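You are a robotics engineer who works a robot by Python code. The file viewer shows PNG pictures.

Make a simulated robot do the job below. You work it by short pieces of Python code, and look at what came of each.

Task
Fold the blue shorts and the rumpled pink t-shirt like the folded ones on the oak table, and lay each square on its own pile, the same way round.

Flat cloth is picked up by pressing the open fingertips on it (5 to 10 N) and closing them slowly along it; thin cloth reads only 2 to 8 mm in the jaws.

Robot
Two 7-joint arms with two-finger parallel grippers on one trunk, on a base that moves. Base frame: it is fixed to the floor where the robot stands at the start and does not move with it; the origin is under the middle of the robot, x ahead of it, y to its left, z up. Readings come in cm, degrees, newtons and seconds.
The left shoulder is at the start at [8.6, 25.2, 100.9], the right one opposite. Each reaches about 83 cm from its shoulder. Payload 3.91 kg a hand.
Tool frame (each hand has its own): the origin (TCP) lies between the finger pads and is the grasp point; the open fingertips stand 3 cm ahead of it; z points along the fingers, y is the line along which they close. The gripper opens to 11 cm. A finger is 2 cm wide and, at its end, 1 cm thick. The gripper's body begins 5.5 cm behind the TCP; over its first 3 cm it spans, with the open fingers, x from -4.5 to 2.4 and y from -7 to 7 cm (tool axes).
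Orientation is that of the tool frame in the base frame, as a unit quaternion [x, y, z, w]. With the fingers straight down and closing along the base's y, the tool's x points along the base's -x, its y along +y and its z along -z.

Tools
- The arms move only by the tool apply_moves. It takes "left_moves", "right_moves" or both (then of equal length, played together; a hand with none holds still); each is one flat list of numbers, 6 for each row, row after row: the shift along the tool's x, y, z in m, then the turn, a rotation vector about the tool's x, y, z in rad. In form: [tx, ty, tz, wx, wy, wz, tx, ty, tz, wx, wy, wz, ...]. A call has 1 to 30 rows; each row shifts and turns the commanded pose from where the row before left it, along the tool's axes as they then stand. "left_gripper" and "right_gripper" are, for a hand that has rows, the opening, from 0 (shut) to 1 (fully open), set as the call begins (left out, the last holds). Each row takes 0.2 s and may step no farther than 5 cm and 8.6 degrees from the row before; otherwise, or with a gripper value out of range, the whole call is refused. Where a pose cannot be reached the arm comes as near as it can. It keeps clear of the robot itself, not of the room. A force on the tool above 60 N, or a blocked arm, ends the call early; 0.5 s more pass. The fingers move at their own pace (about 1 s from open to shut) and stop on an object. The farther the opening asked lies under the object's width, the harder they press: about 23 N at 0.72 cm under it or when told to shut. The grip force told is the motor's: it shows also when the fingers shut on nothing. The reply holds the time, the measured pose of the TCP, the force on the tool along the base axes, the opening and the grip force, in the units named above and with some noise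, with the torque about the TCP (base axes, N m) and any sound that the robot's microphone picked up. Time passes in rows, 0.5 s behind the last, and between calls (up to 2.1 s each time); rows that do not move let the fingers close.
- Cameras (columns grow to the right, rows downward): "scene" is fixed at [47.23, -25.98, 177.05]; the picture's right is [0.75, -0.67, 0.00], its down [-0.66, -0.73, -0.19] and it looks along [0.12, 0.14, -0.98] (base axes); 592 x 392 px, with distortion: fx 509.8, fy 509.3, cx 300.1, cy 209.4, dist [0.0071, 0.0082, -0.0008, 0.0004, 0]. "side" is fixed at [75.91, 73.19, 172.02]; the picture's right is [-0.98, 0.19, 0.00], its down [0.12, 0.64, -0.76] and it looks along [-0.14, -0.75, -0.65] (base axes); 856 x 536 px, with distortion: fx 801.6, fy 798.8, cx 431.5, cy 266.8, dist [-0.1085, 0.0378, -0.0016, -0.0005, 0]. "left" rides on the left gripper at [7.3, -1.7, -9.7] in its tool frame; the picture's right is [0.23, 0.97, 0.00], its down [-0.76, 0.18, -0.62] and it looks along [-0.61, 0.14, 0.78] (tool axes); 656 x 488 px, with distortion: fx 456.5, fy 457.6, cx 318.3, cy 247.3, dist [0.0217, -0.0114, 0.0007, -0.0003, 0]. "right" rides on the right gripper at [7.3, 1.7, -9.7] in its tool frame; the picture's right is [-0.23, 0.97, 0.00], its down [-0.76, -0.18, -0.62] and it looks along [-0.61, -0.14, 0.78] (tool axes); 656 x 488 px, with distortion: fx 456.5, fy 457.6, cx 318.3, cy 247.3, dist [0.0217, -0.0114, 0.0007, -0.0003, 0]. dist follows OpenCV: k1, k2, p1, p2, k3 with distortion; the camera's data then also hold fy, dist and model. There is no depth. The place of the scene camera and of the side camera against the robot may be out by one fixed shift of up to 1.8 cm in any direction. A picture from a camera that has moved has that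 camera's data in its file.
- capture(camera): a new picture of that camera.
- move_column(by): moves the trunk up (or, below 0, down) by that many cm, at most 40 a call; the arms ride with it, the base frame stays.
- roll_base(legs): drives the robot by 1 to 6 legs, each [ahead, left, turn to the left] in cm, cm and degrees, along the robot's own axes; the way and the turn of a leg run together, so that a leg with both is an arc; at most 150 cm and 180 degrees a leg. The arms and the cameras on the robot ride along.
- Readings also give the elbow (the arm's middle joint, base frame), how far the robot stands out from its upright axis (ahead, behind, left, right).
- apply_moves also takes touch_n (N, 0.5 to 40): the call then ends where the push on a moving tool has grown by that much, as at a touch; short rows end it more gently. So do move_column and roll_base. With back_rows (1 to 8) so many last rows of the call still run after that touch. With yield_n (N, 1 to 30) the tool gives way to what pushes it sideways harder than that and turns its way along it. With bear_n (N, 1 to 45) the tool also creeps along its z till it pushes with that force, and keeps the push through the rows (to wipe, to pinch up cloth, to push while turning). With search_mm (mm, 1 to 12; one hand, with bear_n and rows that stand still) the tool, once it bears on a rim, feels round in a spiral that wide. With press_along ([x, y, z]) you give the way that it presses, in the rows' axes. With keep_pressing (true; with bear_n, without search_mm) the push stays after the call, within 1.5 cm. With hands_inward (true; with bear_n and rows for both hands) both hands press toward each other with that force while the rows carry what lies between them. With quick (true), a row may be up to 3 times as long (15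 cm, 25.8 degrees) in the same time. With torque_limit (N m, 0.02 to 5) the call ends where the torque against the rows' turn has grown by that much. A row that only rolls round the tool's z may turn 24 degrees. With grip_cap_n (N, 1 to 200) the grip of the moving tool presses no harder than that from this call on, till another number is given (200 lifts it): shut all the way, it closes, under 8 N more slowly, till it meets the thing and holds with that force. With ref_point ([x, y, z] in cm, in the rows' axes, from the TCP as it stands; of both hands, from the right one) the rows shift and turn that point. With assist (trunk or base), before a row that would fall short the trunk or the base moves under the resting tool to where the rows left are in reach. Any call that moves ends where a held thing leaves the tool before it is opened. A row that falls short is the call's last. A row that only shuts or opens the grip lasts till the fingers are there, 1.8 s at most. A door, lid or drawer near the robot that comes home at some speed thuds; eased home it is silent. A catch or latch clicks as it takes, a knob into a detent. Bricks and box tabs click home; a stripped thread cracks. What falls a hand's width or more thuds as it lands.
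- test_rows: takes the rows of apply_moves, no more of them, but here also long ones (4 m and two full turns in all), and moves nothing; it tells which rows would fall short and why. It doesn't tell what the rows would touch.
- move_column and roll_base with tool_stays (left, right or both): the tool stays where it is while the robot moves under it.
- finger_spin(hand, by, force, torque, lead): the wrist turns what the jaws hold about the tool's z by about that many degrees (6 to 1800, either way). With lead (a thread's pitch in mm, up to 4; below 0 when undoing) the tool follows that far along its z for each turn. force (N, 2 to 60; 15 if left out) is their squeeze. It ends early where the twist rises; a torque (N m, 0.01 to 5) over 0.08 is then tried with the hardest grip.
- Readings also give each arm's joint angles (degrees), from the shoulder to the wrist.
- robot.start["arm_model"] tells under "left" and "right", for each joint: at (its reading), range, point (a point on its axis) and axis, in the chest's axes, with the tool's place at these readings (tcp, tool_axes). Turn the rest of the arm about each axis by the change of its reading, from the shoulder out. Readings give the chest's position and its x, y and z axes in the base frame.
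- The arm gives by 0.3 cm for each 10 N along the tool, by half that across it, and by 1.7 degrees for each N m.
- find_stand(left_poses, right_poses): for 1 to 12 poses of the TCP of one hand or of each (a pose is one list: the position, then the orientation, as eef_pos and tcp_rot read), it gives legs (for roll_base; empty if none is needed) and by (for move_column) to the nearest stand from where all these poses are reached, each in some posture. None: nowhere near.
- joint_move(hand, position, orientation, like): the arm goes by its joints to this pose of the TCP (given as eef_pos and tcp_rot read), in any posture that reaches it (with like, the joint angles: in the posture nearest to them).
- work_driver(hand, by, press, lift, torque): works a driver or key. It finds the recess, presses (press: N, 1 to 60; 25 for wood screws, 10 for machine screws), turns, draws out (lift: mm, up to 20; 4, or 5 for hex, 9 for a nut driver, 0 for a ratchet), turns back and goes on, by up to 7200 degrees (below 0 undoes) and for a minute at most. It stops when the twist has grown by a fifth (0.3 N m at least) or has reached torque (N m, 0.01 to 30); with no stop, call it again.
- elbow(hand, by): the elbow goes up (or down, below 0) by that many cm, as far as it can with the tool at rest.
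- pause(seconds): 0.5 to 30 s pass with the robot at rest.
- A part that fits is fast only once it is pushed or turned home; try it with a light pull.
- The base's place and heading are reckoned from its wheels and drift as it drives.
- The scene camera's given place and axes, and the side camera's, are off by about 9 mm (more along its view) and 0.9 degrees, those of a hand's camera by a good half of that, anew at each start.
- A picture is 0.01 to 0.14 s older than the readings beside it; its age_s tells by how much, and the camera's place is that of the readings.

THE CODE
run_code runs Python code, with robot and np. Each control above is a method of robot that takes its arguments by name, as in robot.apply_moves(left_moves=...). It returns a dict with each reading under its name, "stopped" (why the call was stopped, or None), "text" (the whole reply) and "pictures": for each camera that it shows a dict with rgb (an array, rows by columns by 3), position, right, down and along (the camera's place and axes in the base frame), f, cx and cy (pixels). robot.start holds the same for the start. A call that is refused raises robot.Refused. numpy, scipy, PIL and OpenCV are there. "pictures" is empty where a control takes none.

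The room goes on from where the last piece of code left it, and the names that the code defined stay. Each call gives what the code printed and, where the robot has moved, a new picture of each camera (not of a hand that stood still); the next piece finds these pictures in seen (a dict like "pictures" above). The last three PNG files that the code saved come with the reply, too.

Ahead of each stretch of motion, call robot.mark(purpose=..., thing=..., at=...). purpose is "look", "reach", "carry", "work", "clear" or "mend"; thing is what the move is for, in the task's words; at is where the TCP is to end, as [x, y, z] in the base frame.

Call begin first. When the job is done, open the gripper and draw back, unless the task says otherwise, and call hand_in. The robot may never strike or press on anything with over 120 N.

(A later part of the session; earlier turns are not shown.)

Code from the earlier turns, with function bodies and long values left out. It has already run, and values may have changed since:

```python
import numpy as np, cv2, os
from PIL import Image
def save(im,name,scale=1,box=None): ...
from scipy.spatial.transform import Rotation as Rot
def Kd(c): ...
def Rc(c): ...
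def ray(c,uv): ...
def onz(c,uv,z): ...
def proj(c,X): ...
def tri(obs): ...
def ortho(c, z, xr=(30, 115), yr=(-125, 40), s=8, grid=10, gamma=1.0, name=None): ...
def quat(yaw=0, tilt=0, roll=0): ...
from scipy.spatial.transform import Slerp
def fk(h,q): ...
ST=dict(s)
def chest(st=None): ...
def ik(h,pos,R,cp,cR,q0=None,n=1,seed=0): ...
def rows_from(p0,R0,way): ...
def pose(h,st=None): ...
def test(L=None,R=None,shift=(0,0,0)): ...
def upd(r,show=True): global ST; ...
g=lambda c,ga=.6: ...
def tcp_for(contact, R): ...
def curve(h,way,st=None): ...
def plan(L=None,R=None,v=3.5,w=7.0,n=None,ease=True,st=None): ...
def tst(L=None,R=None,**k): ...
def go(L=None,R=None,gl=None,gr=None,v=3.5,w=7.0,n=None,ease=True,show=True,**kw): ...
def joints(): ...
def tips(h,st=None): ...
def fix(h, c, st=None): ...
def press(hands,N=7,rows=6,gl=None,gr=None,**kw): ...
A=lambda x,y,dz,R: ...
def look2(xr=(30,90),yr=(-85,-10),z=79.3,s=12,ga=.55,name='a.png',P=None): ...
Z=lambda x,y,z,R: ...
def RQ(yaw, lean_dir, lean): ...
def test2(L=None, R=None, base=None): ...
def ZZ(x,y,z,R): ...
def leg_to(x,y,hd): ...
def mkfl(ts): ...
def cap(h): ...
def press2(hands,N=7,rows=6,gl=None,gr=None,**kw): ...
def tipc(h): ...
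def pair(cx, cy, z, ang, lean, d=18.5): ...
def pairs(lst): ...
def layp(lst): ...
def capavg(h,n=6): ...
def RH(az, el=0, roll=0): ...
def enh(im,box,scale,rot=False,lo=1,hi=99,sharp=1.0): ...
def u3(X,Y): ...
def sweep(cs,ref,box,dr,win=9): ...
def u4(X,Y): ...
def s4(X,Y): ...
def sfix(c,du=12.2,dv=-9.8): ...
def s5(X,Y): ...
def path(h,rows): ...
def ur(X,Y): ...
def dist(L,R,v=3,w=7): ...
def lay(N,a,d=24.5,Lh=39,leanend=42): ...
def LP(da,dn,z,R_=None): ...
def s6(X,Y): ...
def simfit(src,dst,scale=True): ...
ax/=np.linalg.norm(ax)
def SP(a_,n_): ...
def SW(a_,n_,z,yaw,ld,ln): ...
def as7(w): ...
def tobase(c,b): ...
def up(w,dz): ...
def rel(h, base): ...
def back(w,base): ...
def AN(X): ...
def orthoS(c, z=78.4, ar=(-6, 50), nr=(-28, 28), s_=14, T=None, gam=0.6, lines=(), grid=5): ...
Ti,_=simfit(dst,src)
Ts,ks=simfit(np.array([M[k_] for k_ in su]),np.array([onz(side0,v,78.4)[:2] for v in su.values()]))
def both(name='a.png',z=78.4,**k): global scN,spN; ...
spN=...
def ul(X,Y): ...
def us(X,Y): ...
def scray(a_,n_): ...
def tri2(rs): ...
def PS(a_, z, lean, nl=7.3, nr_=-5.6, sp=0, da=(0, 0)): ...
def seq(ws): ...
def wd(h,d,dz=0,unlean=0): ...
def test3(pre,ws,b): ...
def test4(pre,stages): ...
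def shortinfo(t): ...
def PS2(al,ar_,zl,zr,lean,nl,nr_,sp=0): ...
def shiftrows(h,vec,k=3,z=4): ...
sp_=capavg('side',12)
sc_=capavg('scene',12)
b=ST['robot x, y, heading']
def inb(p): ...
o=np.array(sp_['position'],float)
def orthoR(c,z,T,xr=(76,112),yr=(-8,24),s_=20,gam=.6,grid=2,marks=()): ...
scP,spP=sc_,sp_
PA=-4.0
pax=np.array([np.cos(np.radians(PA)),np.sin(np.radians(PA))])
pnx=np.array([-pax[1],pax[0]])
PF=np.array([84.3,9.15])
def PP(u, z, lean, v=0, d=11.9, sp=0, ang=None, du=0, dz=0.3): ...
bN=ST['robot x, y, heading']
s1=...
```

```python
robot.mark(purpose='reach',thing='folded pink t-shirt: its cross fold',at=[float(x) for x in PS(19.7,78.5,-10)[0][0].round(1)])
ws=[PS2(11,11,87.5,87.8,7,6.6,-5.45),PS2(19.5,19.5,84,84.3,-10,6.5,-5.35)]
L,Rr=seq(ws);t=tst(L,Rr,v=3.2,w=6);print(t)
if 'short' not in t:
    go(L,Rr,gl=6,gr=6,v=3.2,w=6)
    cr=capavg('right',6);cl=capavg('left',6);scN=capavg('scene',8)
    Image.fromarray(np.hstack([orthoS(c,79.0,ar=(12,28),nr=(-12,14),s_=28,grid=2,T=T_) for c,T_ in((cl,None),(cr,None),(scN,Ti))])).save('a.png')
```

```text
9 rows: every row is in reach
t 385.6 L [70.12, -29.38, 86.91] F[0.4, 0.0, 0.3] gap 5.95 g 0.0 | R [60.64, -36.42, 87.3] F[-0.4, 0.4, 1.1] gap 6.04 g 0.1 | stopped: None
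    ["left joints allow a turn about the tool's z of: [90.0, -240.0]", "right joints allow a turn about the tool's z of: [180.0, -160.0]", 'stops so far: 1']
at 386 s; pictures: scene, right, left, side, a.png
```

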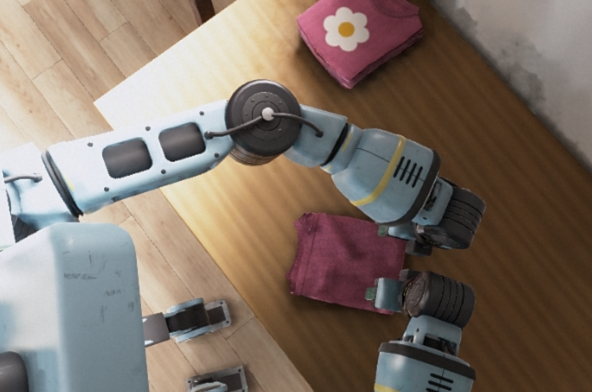

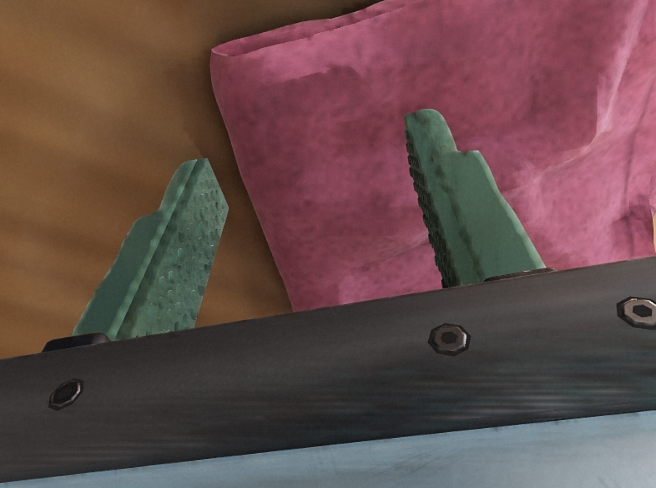

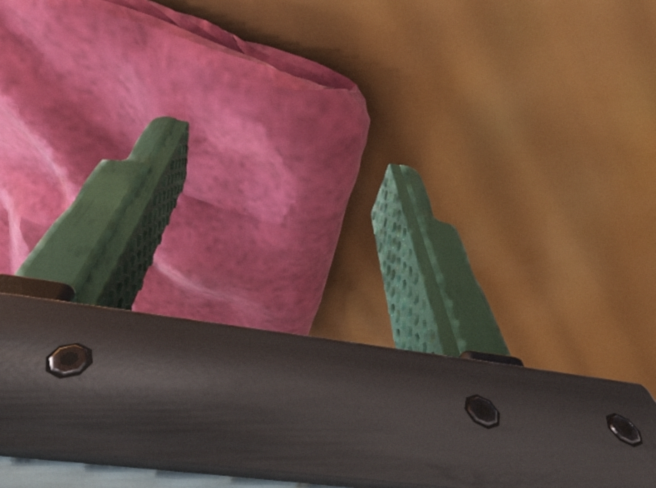

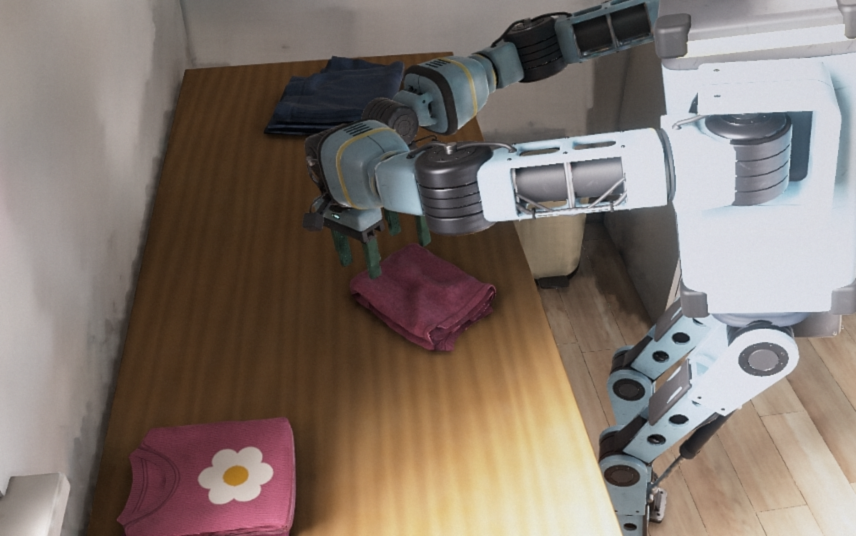

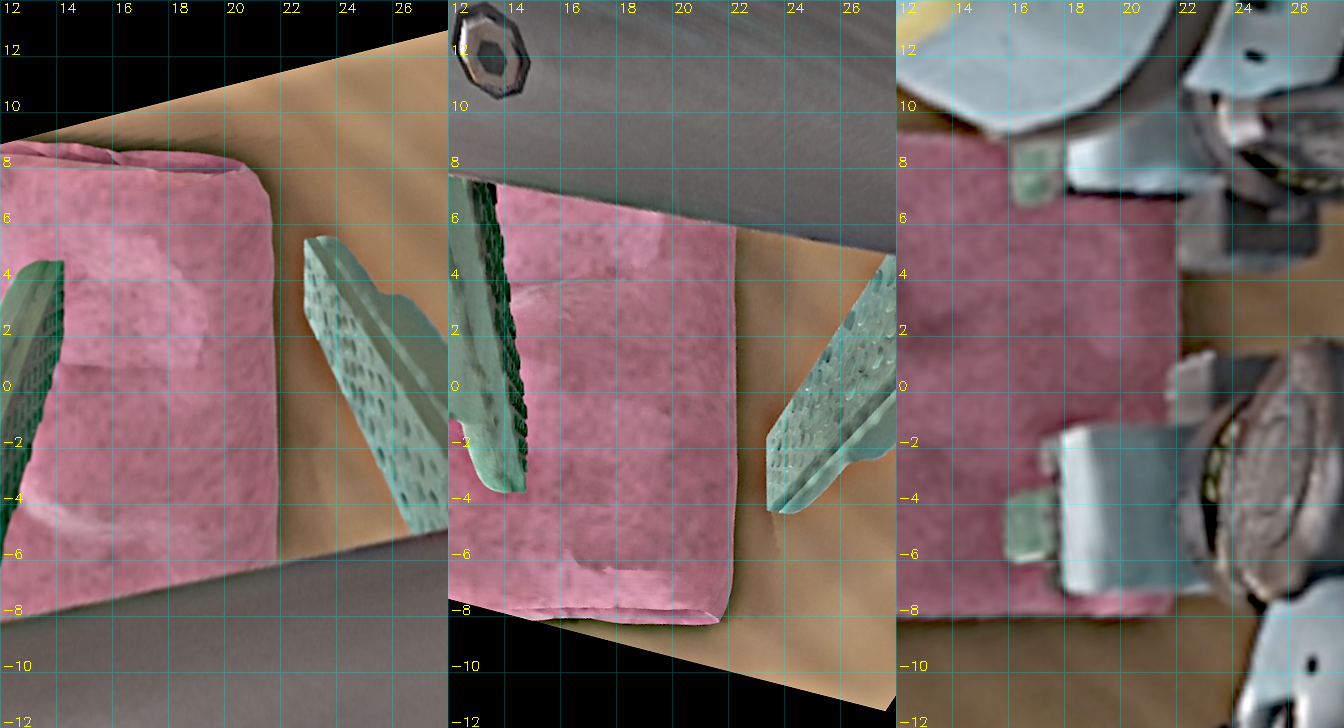

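```python
ws=[PS2(19.35,19.9,79.2,79.5,-10,6.05,-5.7)]
L,Rr=seq(ws);t=tst(L,Rr,v=1.6);print(t)
if 'short' not in t:
    go(L,Rr,v=1.6)
    press2(['left','right'],7,rows=5)
    for h in('left','right'): print(h,AN(tipc(h)[:2]),tipc(h)[2])
    cl=capavg('left',3);cr=capavg('right',3)
    Image.fromarray(np.hstack([enh(cl,(0,0,656,488),1.2),enh(cr,(0,0,656,488),1.2)])).save('b.png')
    Image.fromarray(enh(capavg('side',6),(300,190,520,370),5)).save('c.png')
```

```text
6 rows: every row is in reach
t 387.3 L [69.79, -29.6, 82.12] F[0.7, 0.0, -0.4] gap 5.95 g 0.0 | R [60.53, -37.01, 82.38] F[0.0, 0.0, 1.1] gap 6.04 g 0.0 | stopped: None
    ["left joints allow a turn about the tool's z of: [90.0, -250.0]", "right joints allow a turn about the tool's z of: [190.0, -160.0]", 'stops so far: 1']
t 388.9 L [69.74, -29.43, 81.32] F[0.6, 0.6, 8.0] gap 5.92 g 0.0 | R [60.38, -36.86, 81.74] F[-1.7, -0.4, 3.8] gap 5.98 g 0.0 | stopped: None
    ["left joints allow a turn about the tool's z of: [90.0, -250.0]", "right joints allow a turn about the tool's z of: [190.0, -160.0]", 'stops so far: 1']
left [19.25  6.18] 78.36282105793671
right [19.69 -5.77] 78.78667760574162
at 389 s; pictures: scene, right, left, side, b.png, c.png
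```

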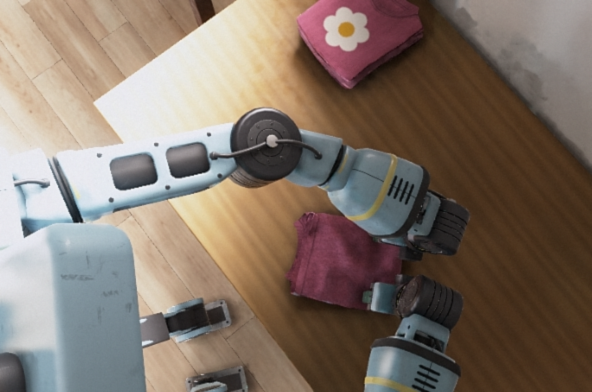

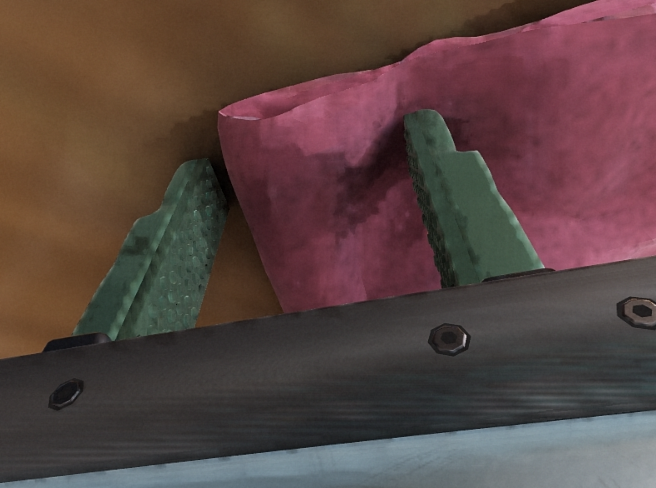

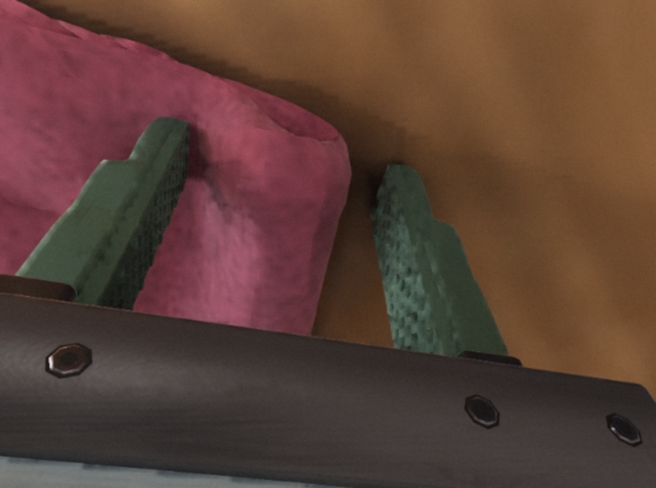

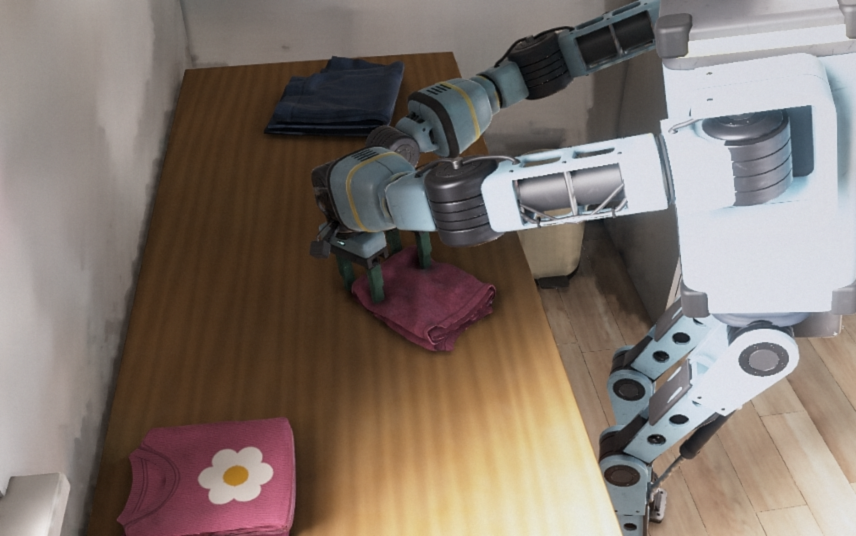

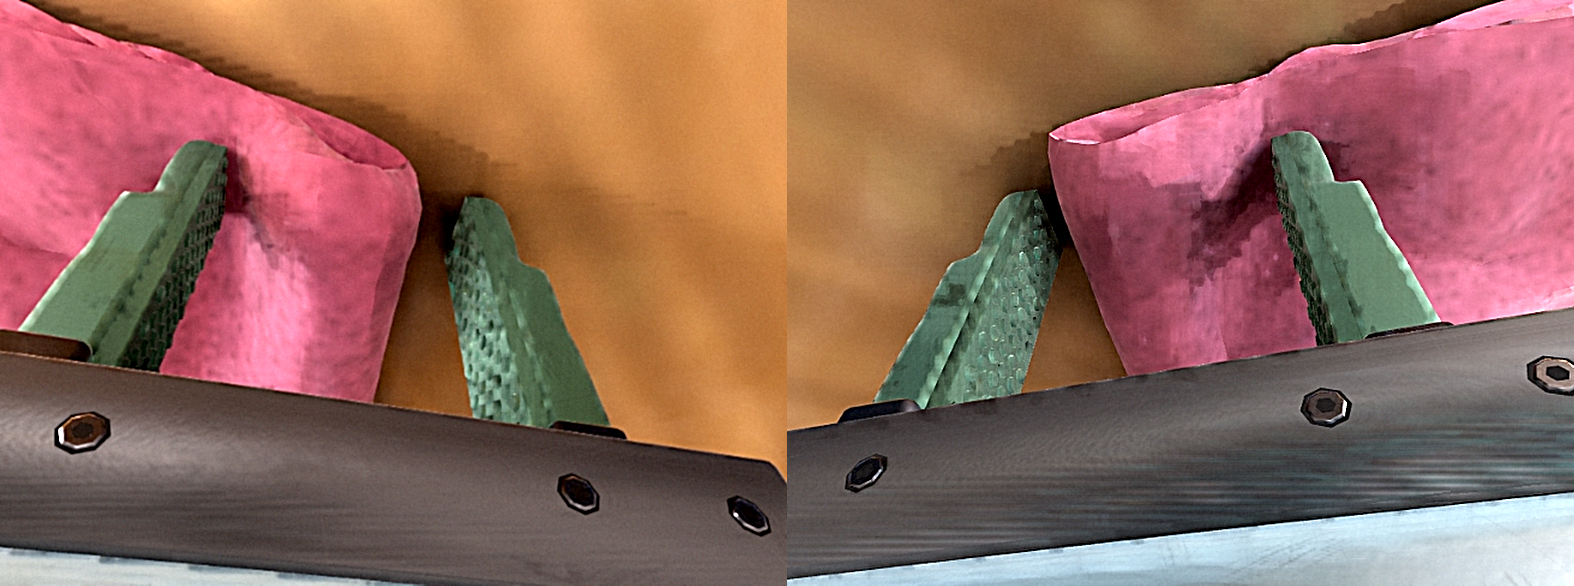

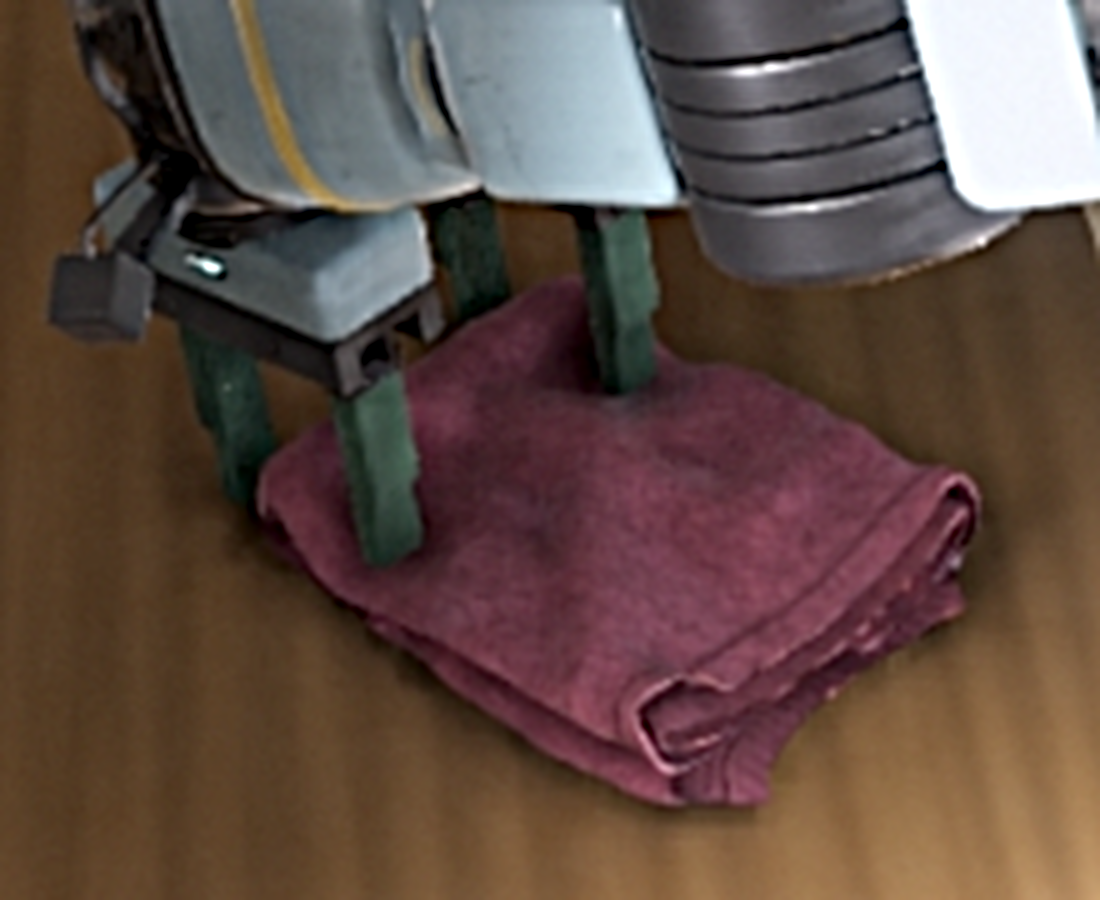

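```python
v_=np.r_[-1.5*ax,0]
r=upd(robot.apply_moves(left_moves=shiftrows('left',v_,3,5),right_moves=shiftrows('right',v_,3,5),left_gripper=0,right_gripper=0,bear_n=6,grip_cap_n=200))
for h in('left','right'): print(h,AN(tipc(h)[:2]),tipc(h)[2])
cl=capavg('left',3);cr=capavg('right',3)
Image.fromarray(np.hstack([enh(cl,(0,0,656,488),1.2),enh(cr,(0,0,656,488),1.2)])).save('b.png')
both(s_=20,lines=(9.45,-7.85),ar=(-6,30),nr=(-15,17))
Image.fromarray(enh(spN,(300,190,520,370),5)).save('c.png')
```

```text
t 390.9 L [68.83, -28.25, 81.41] F[0.9, -0.4, 6.2] gap 0.81 g 22.8 | R [59.55, -35.5, 81.8] F[-0.3, 1.4, 7.5] gap 0.87 g 23.8 | stopped: None
    ["left joints allow a turn about the tool's z of: [90.0, -240.0]", "right joints allow a turn about the tool's z of: [190.0, -160.0]", 'stops so far: 1']
left [17.74  6.14] 78.45536958368734
right [18.1  -5.64] 78.84841037788223
at 396 s; pictures: scene, right, left, side, b.png, a.png, c.png
```

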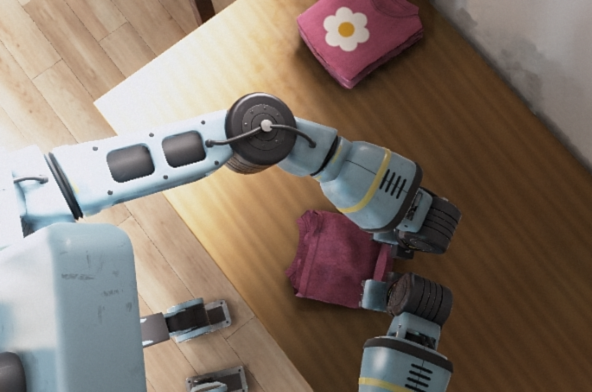

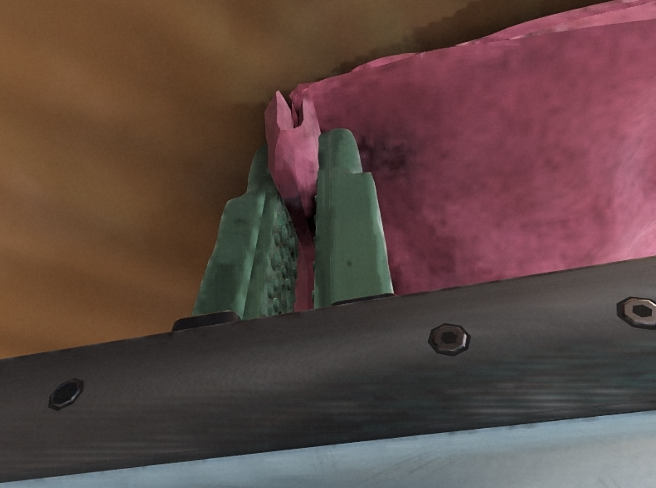

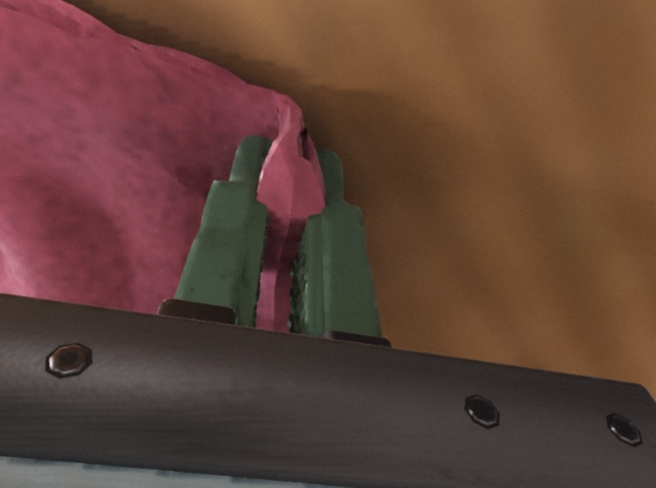

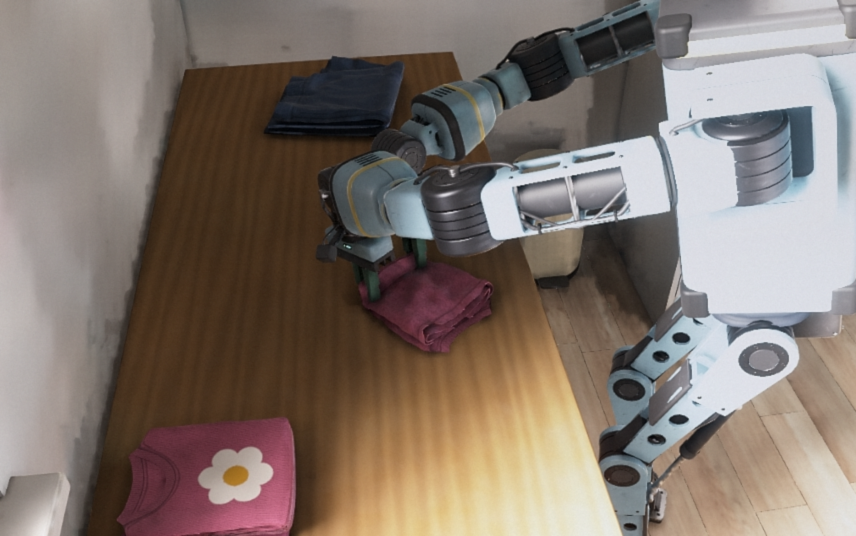

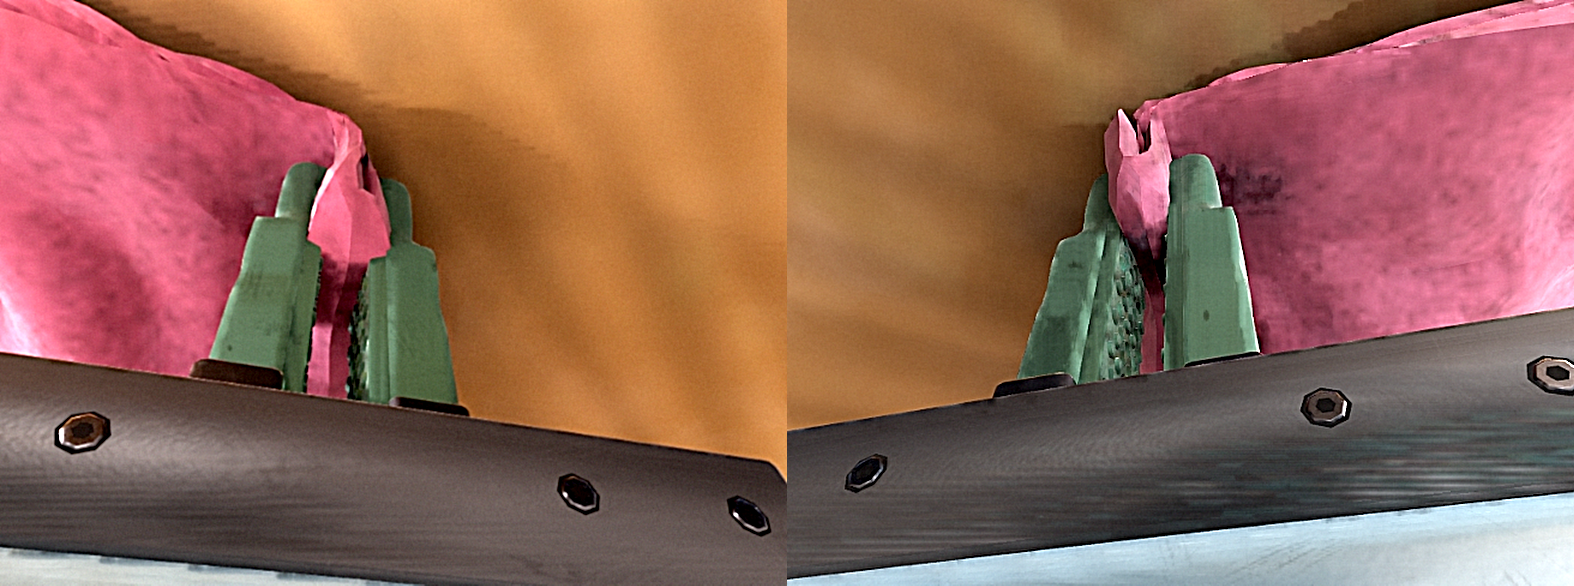

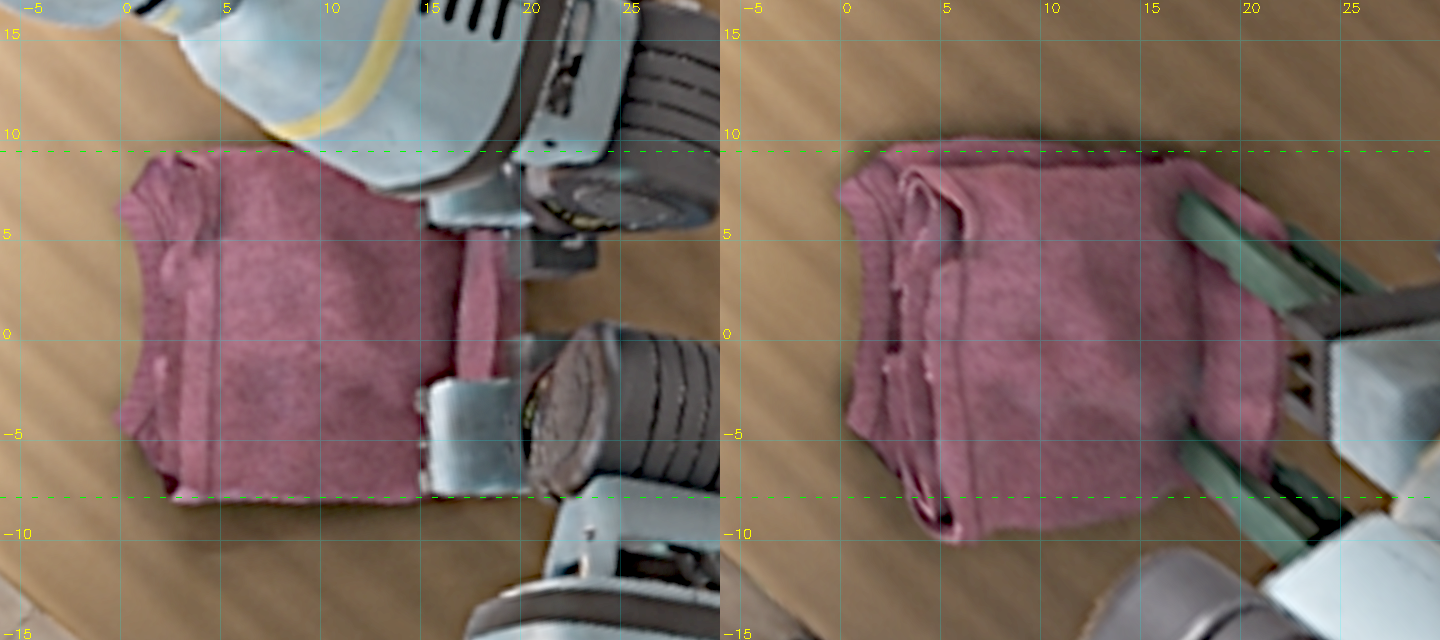

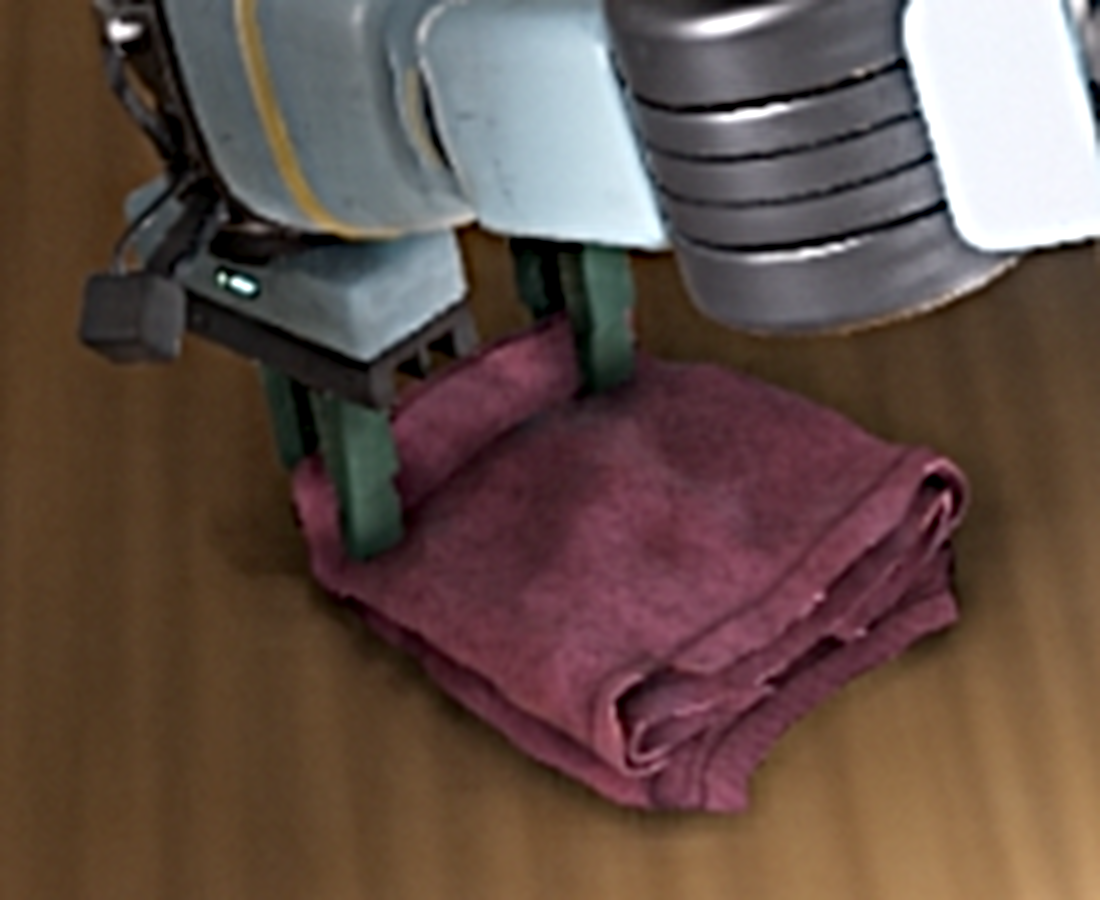

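```python
robot.mark(purpose='carry',thing='folded pink t-shirt to its pile',at=[float(x) for x in PP(3.7,86.3,45)[0][0].round(1)])
ws=[PS2(16.0,16.35,82.5,82.85,-6,6.2,-5.7),PS2(11.5,11.85,91,91.3,3,6.2,-5.7),PS2(8.5,8.85,99,99.3,8,6.2,-5.7),PS2(9.5,9.85,103,103.3,10,6.2,-5.7)]
L,Rr=seq(ws);t=tst(L,Rr,v=2.2,w=5);print(t)
if 'short' not in t:
    go(L,Rr,gl=0,gr=0,v=2.2,w=5,grip_cap_n=200)
    cl=capavg('left',3);cr=capavg('right',3)
    Image.fromarray(np.hstack([enh(cl,(0,0,656,488),1.2),enh(cr,(0,0,656,488),1.2)])).save('b.png')
    Image.fromarray(enh(capavg('side',6),(300,150,560,370),4)).save('c.png')
```

```text
15 rows: every row is in reach
t 400.3 L [63.38, -20.71, 105.7] F[0.2, 0.0, -0.7] gap 0.78 g 22.3 | R [54.04, -28.0, 105.93] F[-0.4, 0.2, -0.1] gap 0.81 g 23.2 | stopped: None
    ["left joints allow a turn about the tool's z of: [120.0, -220.0]", "right joints allow a turn about the tool's z of: [140.0, -200.0]", 'stops so far: 1']
at 401 s; pictures: scene, right, left, side, b.png, c.png
```

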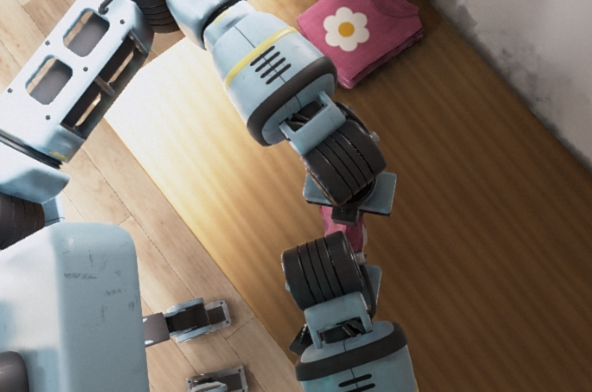

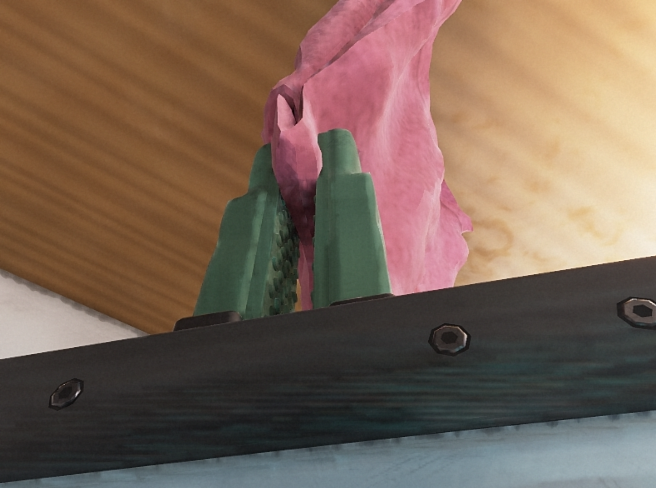

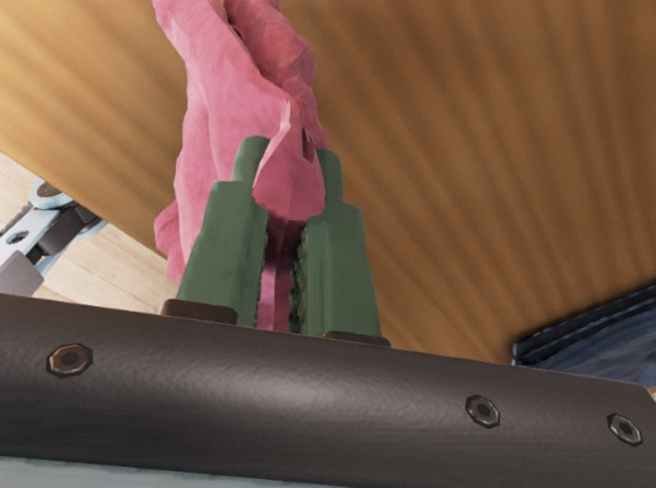

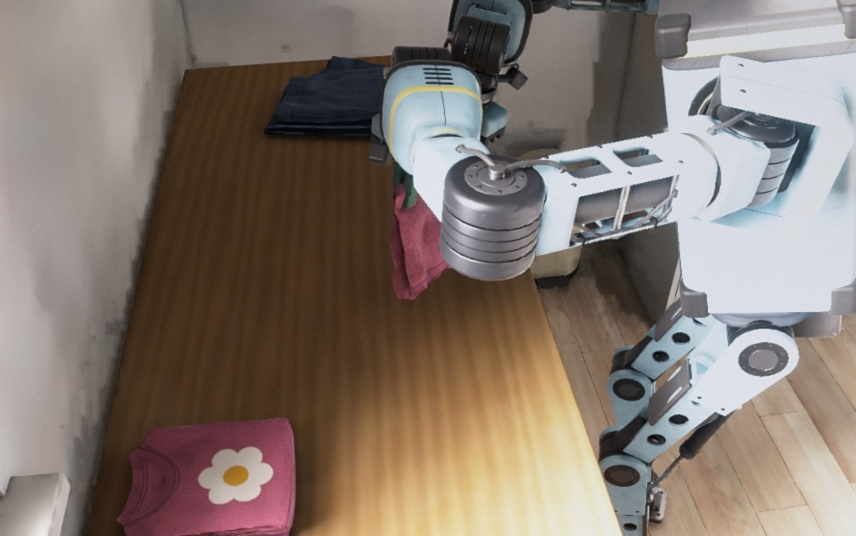

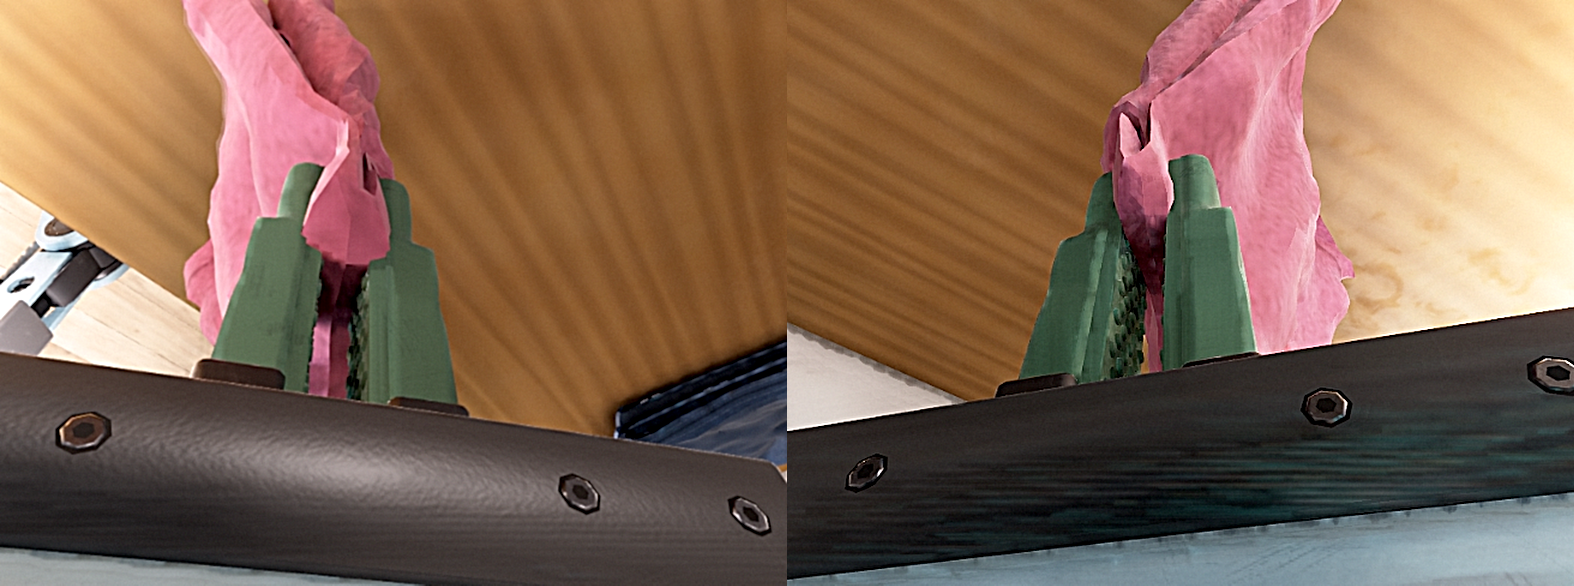

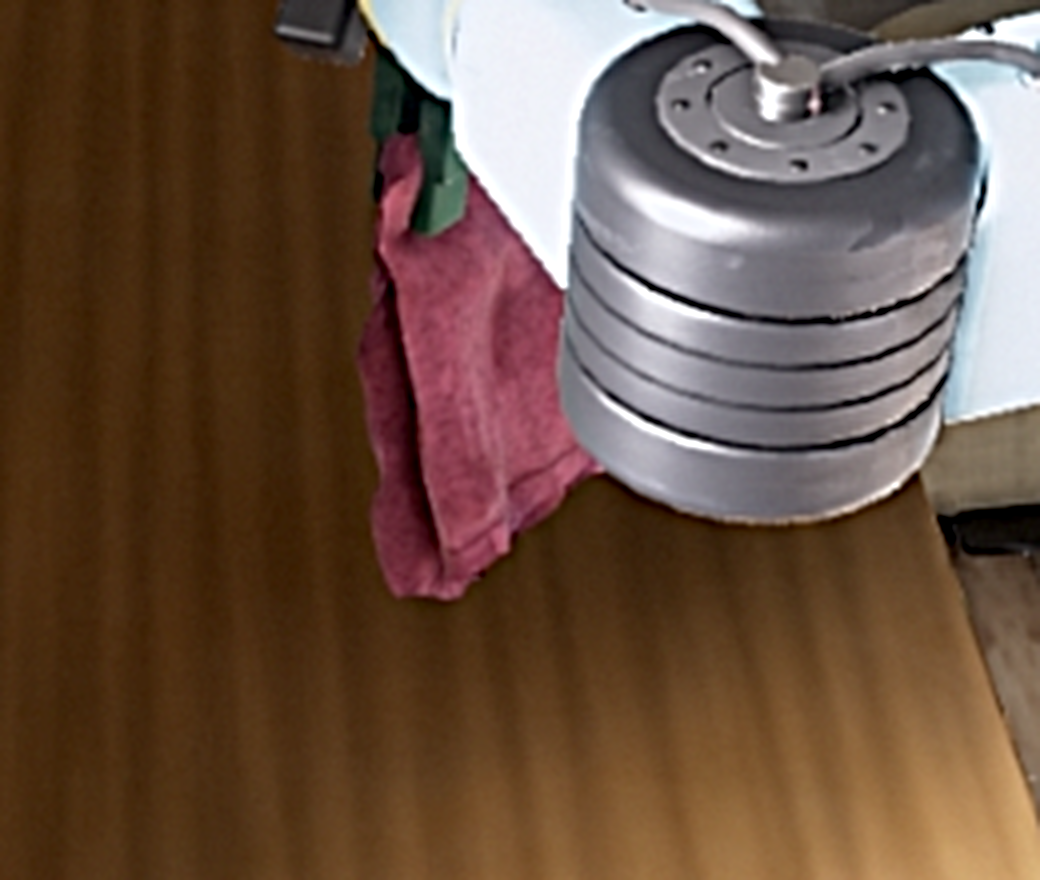

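```python
B3=(28,9,-4)
cp=PP(-2,106.5,28,du=-.35)
l0,r0=back(cp[0],B3),back(cp[1],B3)
mid=[( (pose(h)[0]+w[0])/2+[0,0,.8], Slerp([0,1],Rot.concatenate([pose(h)[1],w[1]]))(.5)) for h,w in(('left',l0),('right',r0))]
dd=mid[0][0]-mid[1][0];k=(11.9/np.linalg.norm(dd[:2])-1)/2;dd[2]=0
L=[(mid[0][0]+k*dd,mid[0][1]),l0];Rr=[(mid[1][0]-k*dd,mid[1][1]),r0]
t=tst(L,Rr,v=2.4,w=4);print(t,l0[0],r0[0],leg_to(*B3))
if 'short' not in t:
    r=go(L,Rr,v=2.4,w=4)
    if not r['stopped']:
        r=upd(robot.roll_base(legs=[leg_to(*B3)]));print(ST['robot x, y, heading'],ST['stands out'])
    cl=capavg('left',3);cr=capavg('right',3)
    Image.fromarray(np.hstack([enh(cl,(0,0,656,488),1.2),enh(cr,(0,0,656,488),1.2)])).save('b.png')
```

```text
11 rows: every row is in reach [ 65.16 -31.2  109.15] [ 60.16 -42.01 109.45] [7.134940570277076, 28.77600299920225, 22.5]
t 403.4 L [65.23, -31.27, 109.14] F[0.0, -0.2, -0.6] gap 0.78 g 22.9 | R [60.08, -41.98, 109.55] F[-1.4, -0.1, -0.9] gap 0.81 g 22.7 | stopped: None
    ["left joints allow a turn about the tool's z of: [160.0, -200.0]", "right joints allow a turn about the tool's z of: [200.0, -170.0]", 'stops so far: 1']
t 410.6 L [80.52, 6.83, 109.12] F[0.8, 0.1, -0.6] gap 0.78 g 22.5 | R [79.01, -4.97, 109.5] F[-1.0, -0.5, -1.2] gap 0.78 g 22.6 | stopped: stopped in leg 1: the robot was blocked (the scanner: something stands in the base's way); the commanded pose is now the measured one
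    ['stops so far: 2', "stopped in leg 1: the robot was blocked (the scanner: something stands in the base's way); the commanded pose is now the measured one"]
[27.3, 5.05, -8.8] [55.0, 28.0, 45.0, 37.0]
at 411 s; pictures: scene, right, left, side, b.png
```

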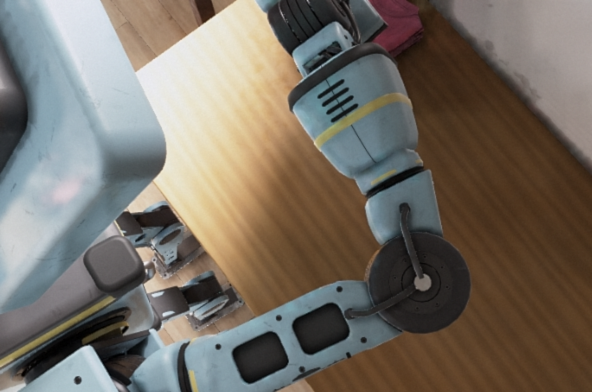

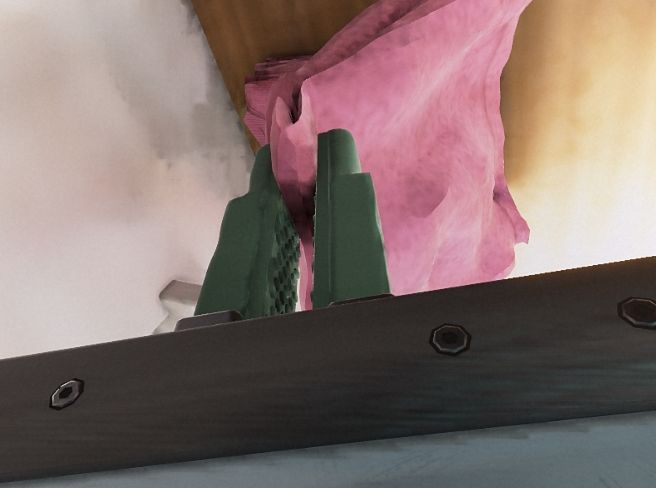

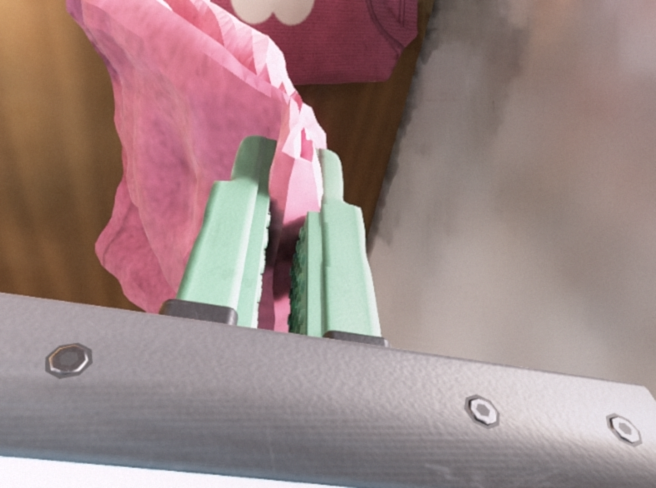

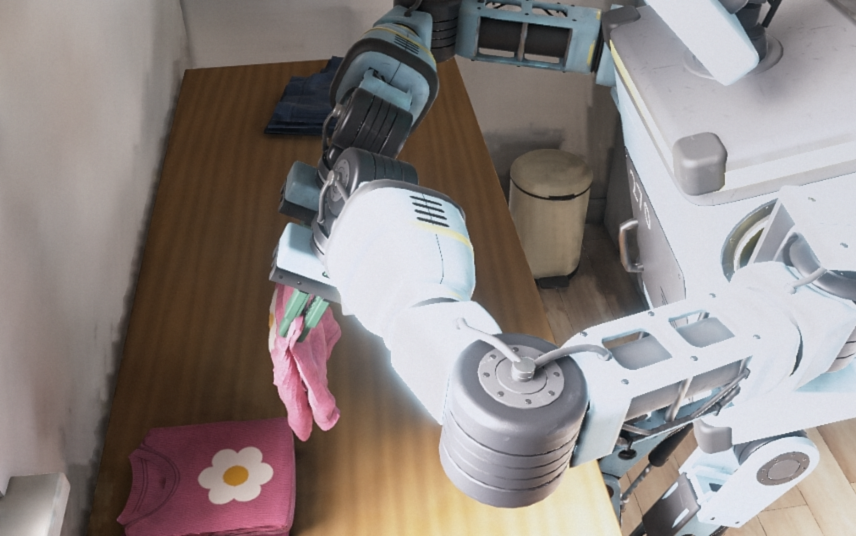

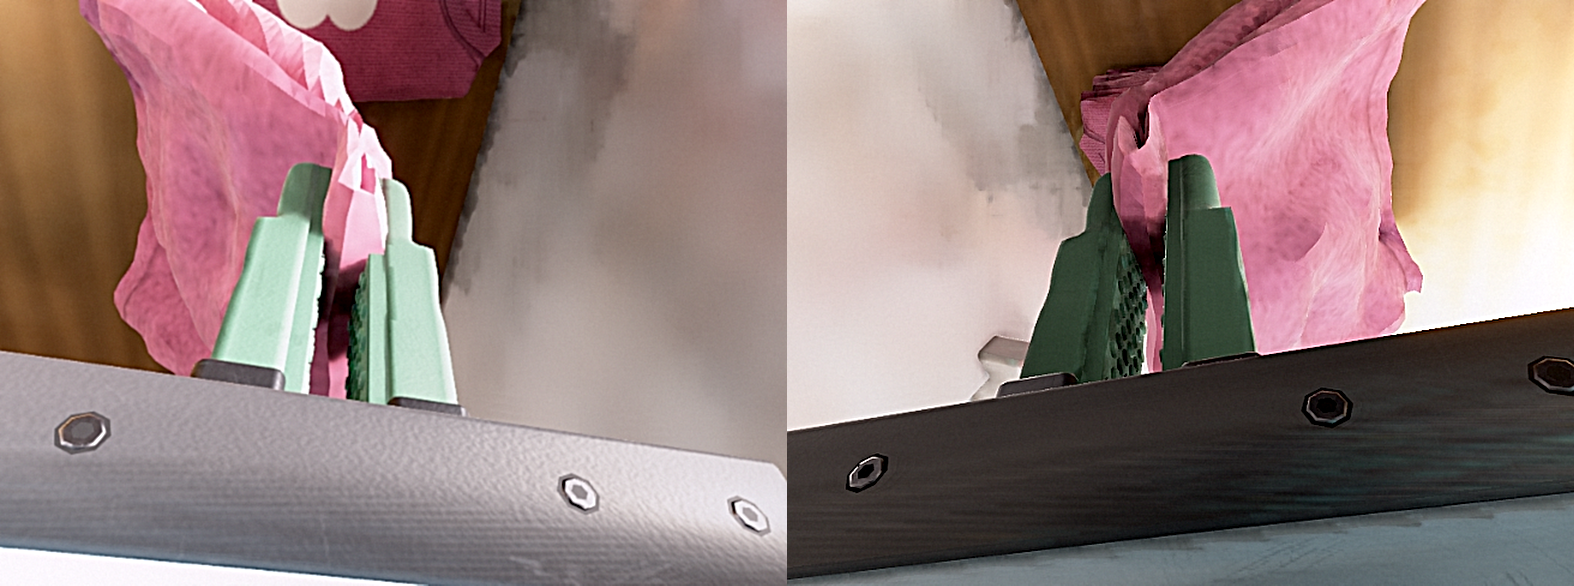

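```python
print(ST['clock'], ST['robot x, y, heading'], tipc('left'), tipc('right'))
cl=capavg('left',8);cr=capavg('right',8);sp_=capavg('side',8);sc_=capavg('scene',8)
Image.fromarray(np.hstack([orthoR(cl,83.7,None,s_=15),orthoR(cr,83.7,None,s_=15),orthoR(spP,83.7,Ts,s_=15)])).save('a.png')
Image.fromarray(np.hstack([enh(cl,(200,0,460,140),3),enh(cr,(170,20,430,160),3)])).save('b.png')
Image.fromarray(enh(sp_,(100,230,400,536),3.4)).save('c.png')
for ln in(45,55,62):
    s2=[PP(8,106.5,38,du=-.35),PP(21,105.5,ln,du=-.35),PP(21.5,102,ln,du=-.35),PP(12,93,ln,du=-.35),PP(3.5,86.3,min(ln,55),du=-.35),PP(-2,89,45)]
    print(ln,test4(([],[]),[(s2,ST['robot x, y, heading'])]))
```

```text
410.6 [27.3, 5.05, -8.8] [ 81.92   6.63 106.48] [ 80.42  -5.18 106.86]
45 right : row 2, 3, 4 (row 2: the arm would meet the robot's body; short by 4.3 cm and 2.0 degrees)
55 right : row 2, 3 (row 2: the arm would meet the robot's body; short by 1.7 cm and 2.0 degrees)
62 right : row 3 (row 3: the arm would meet the robot's body; short by 3.4 cm and 0.0 degrees)
at 411 s; pictures: scene, side, a.png, b.png, c.png
```

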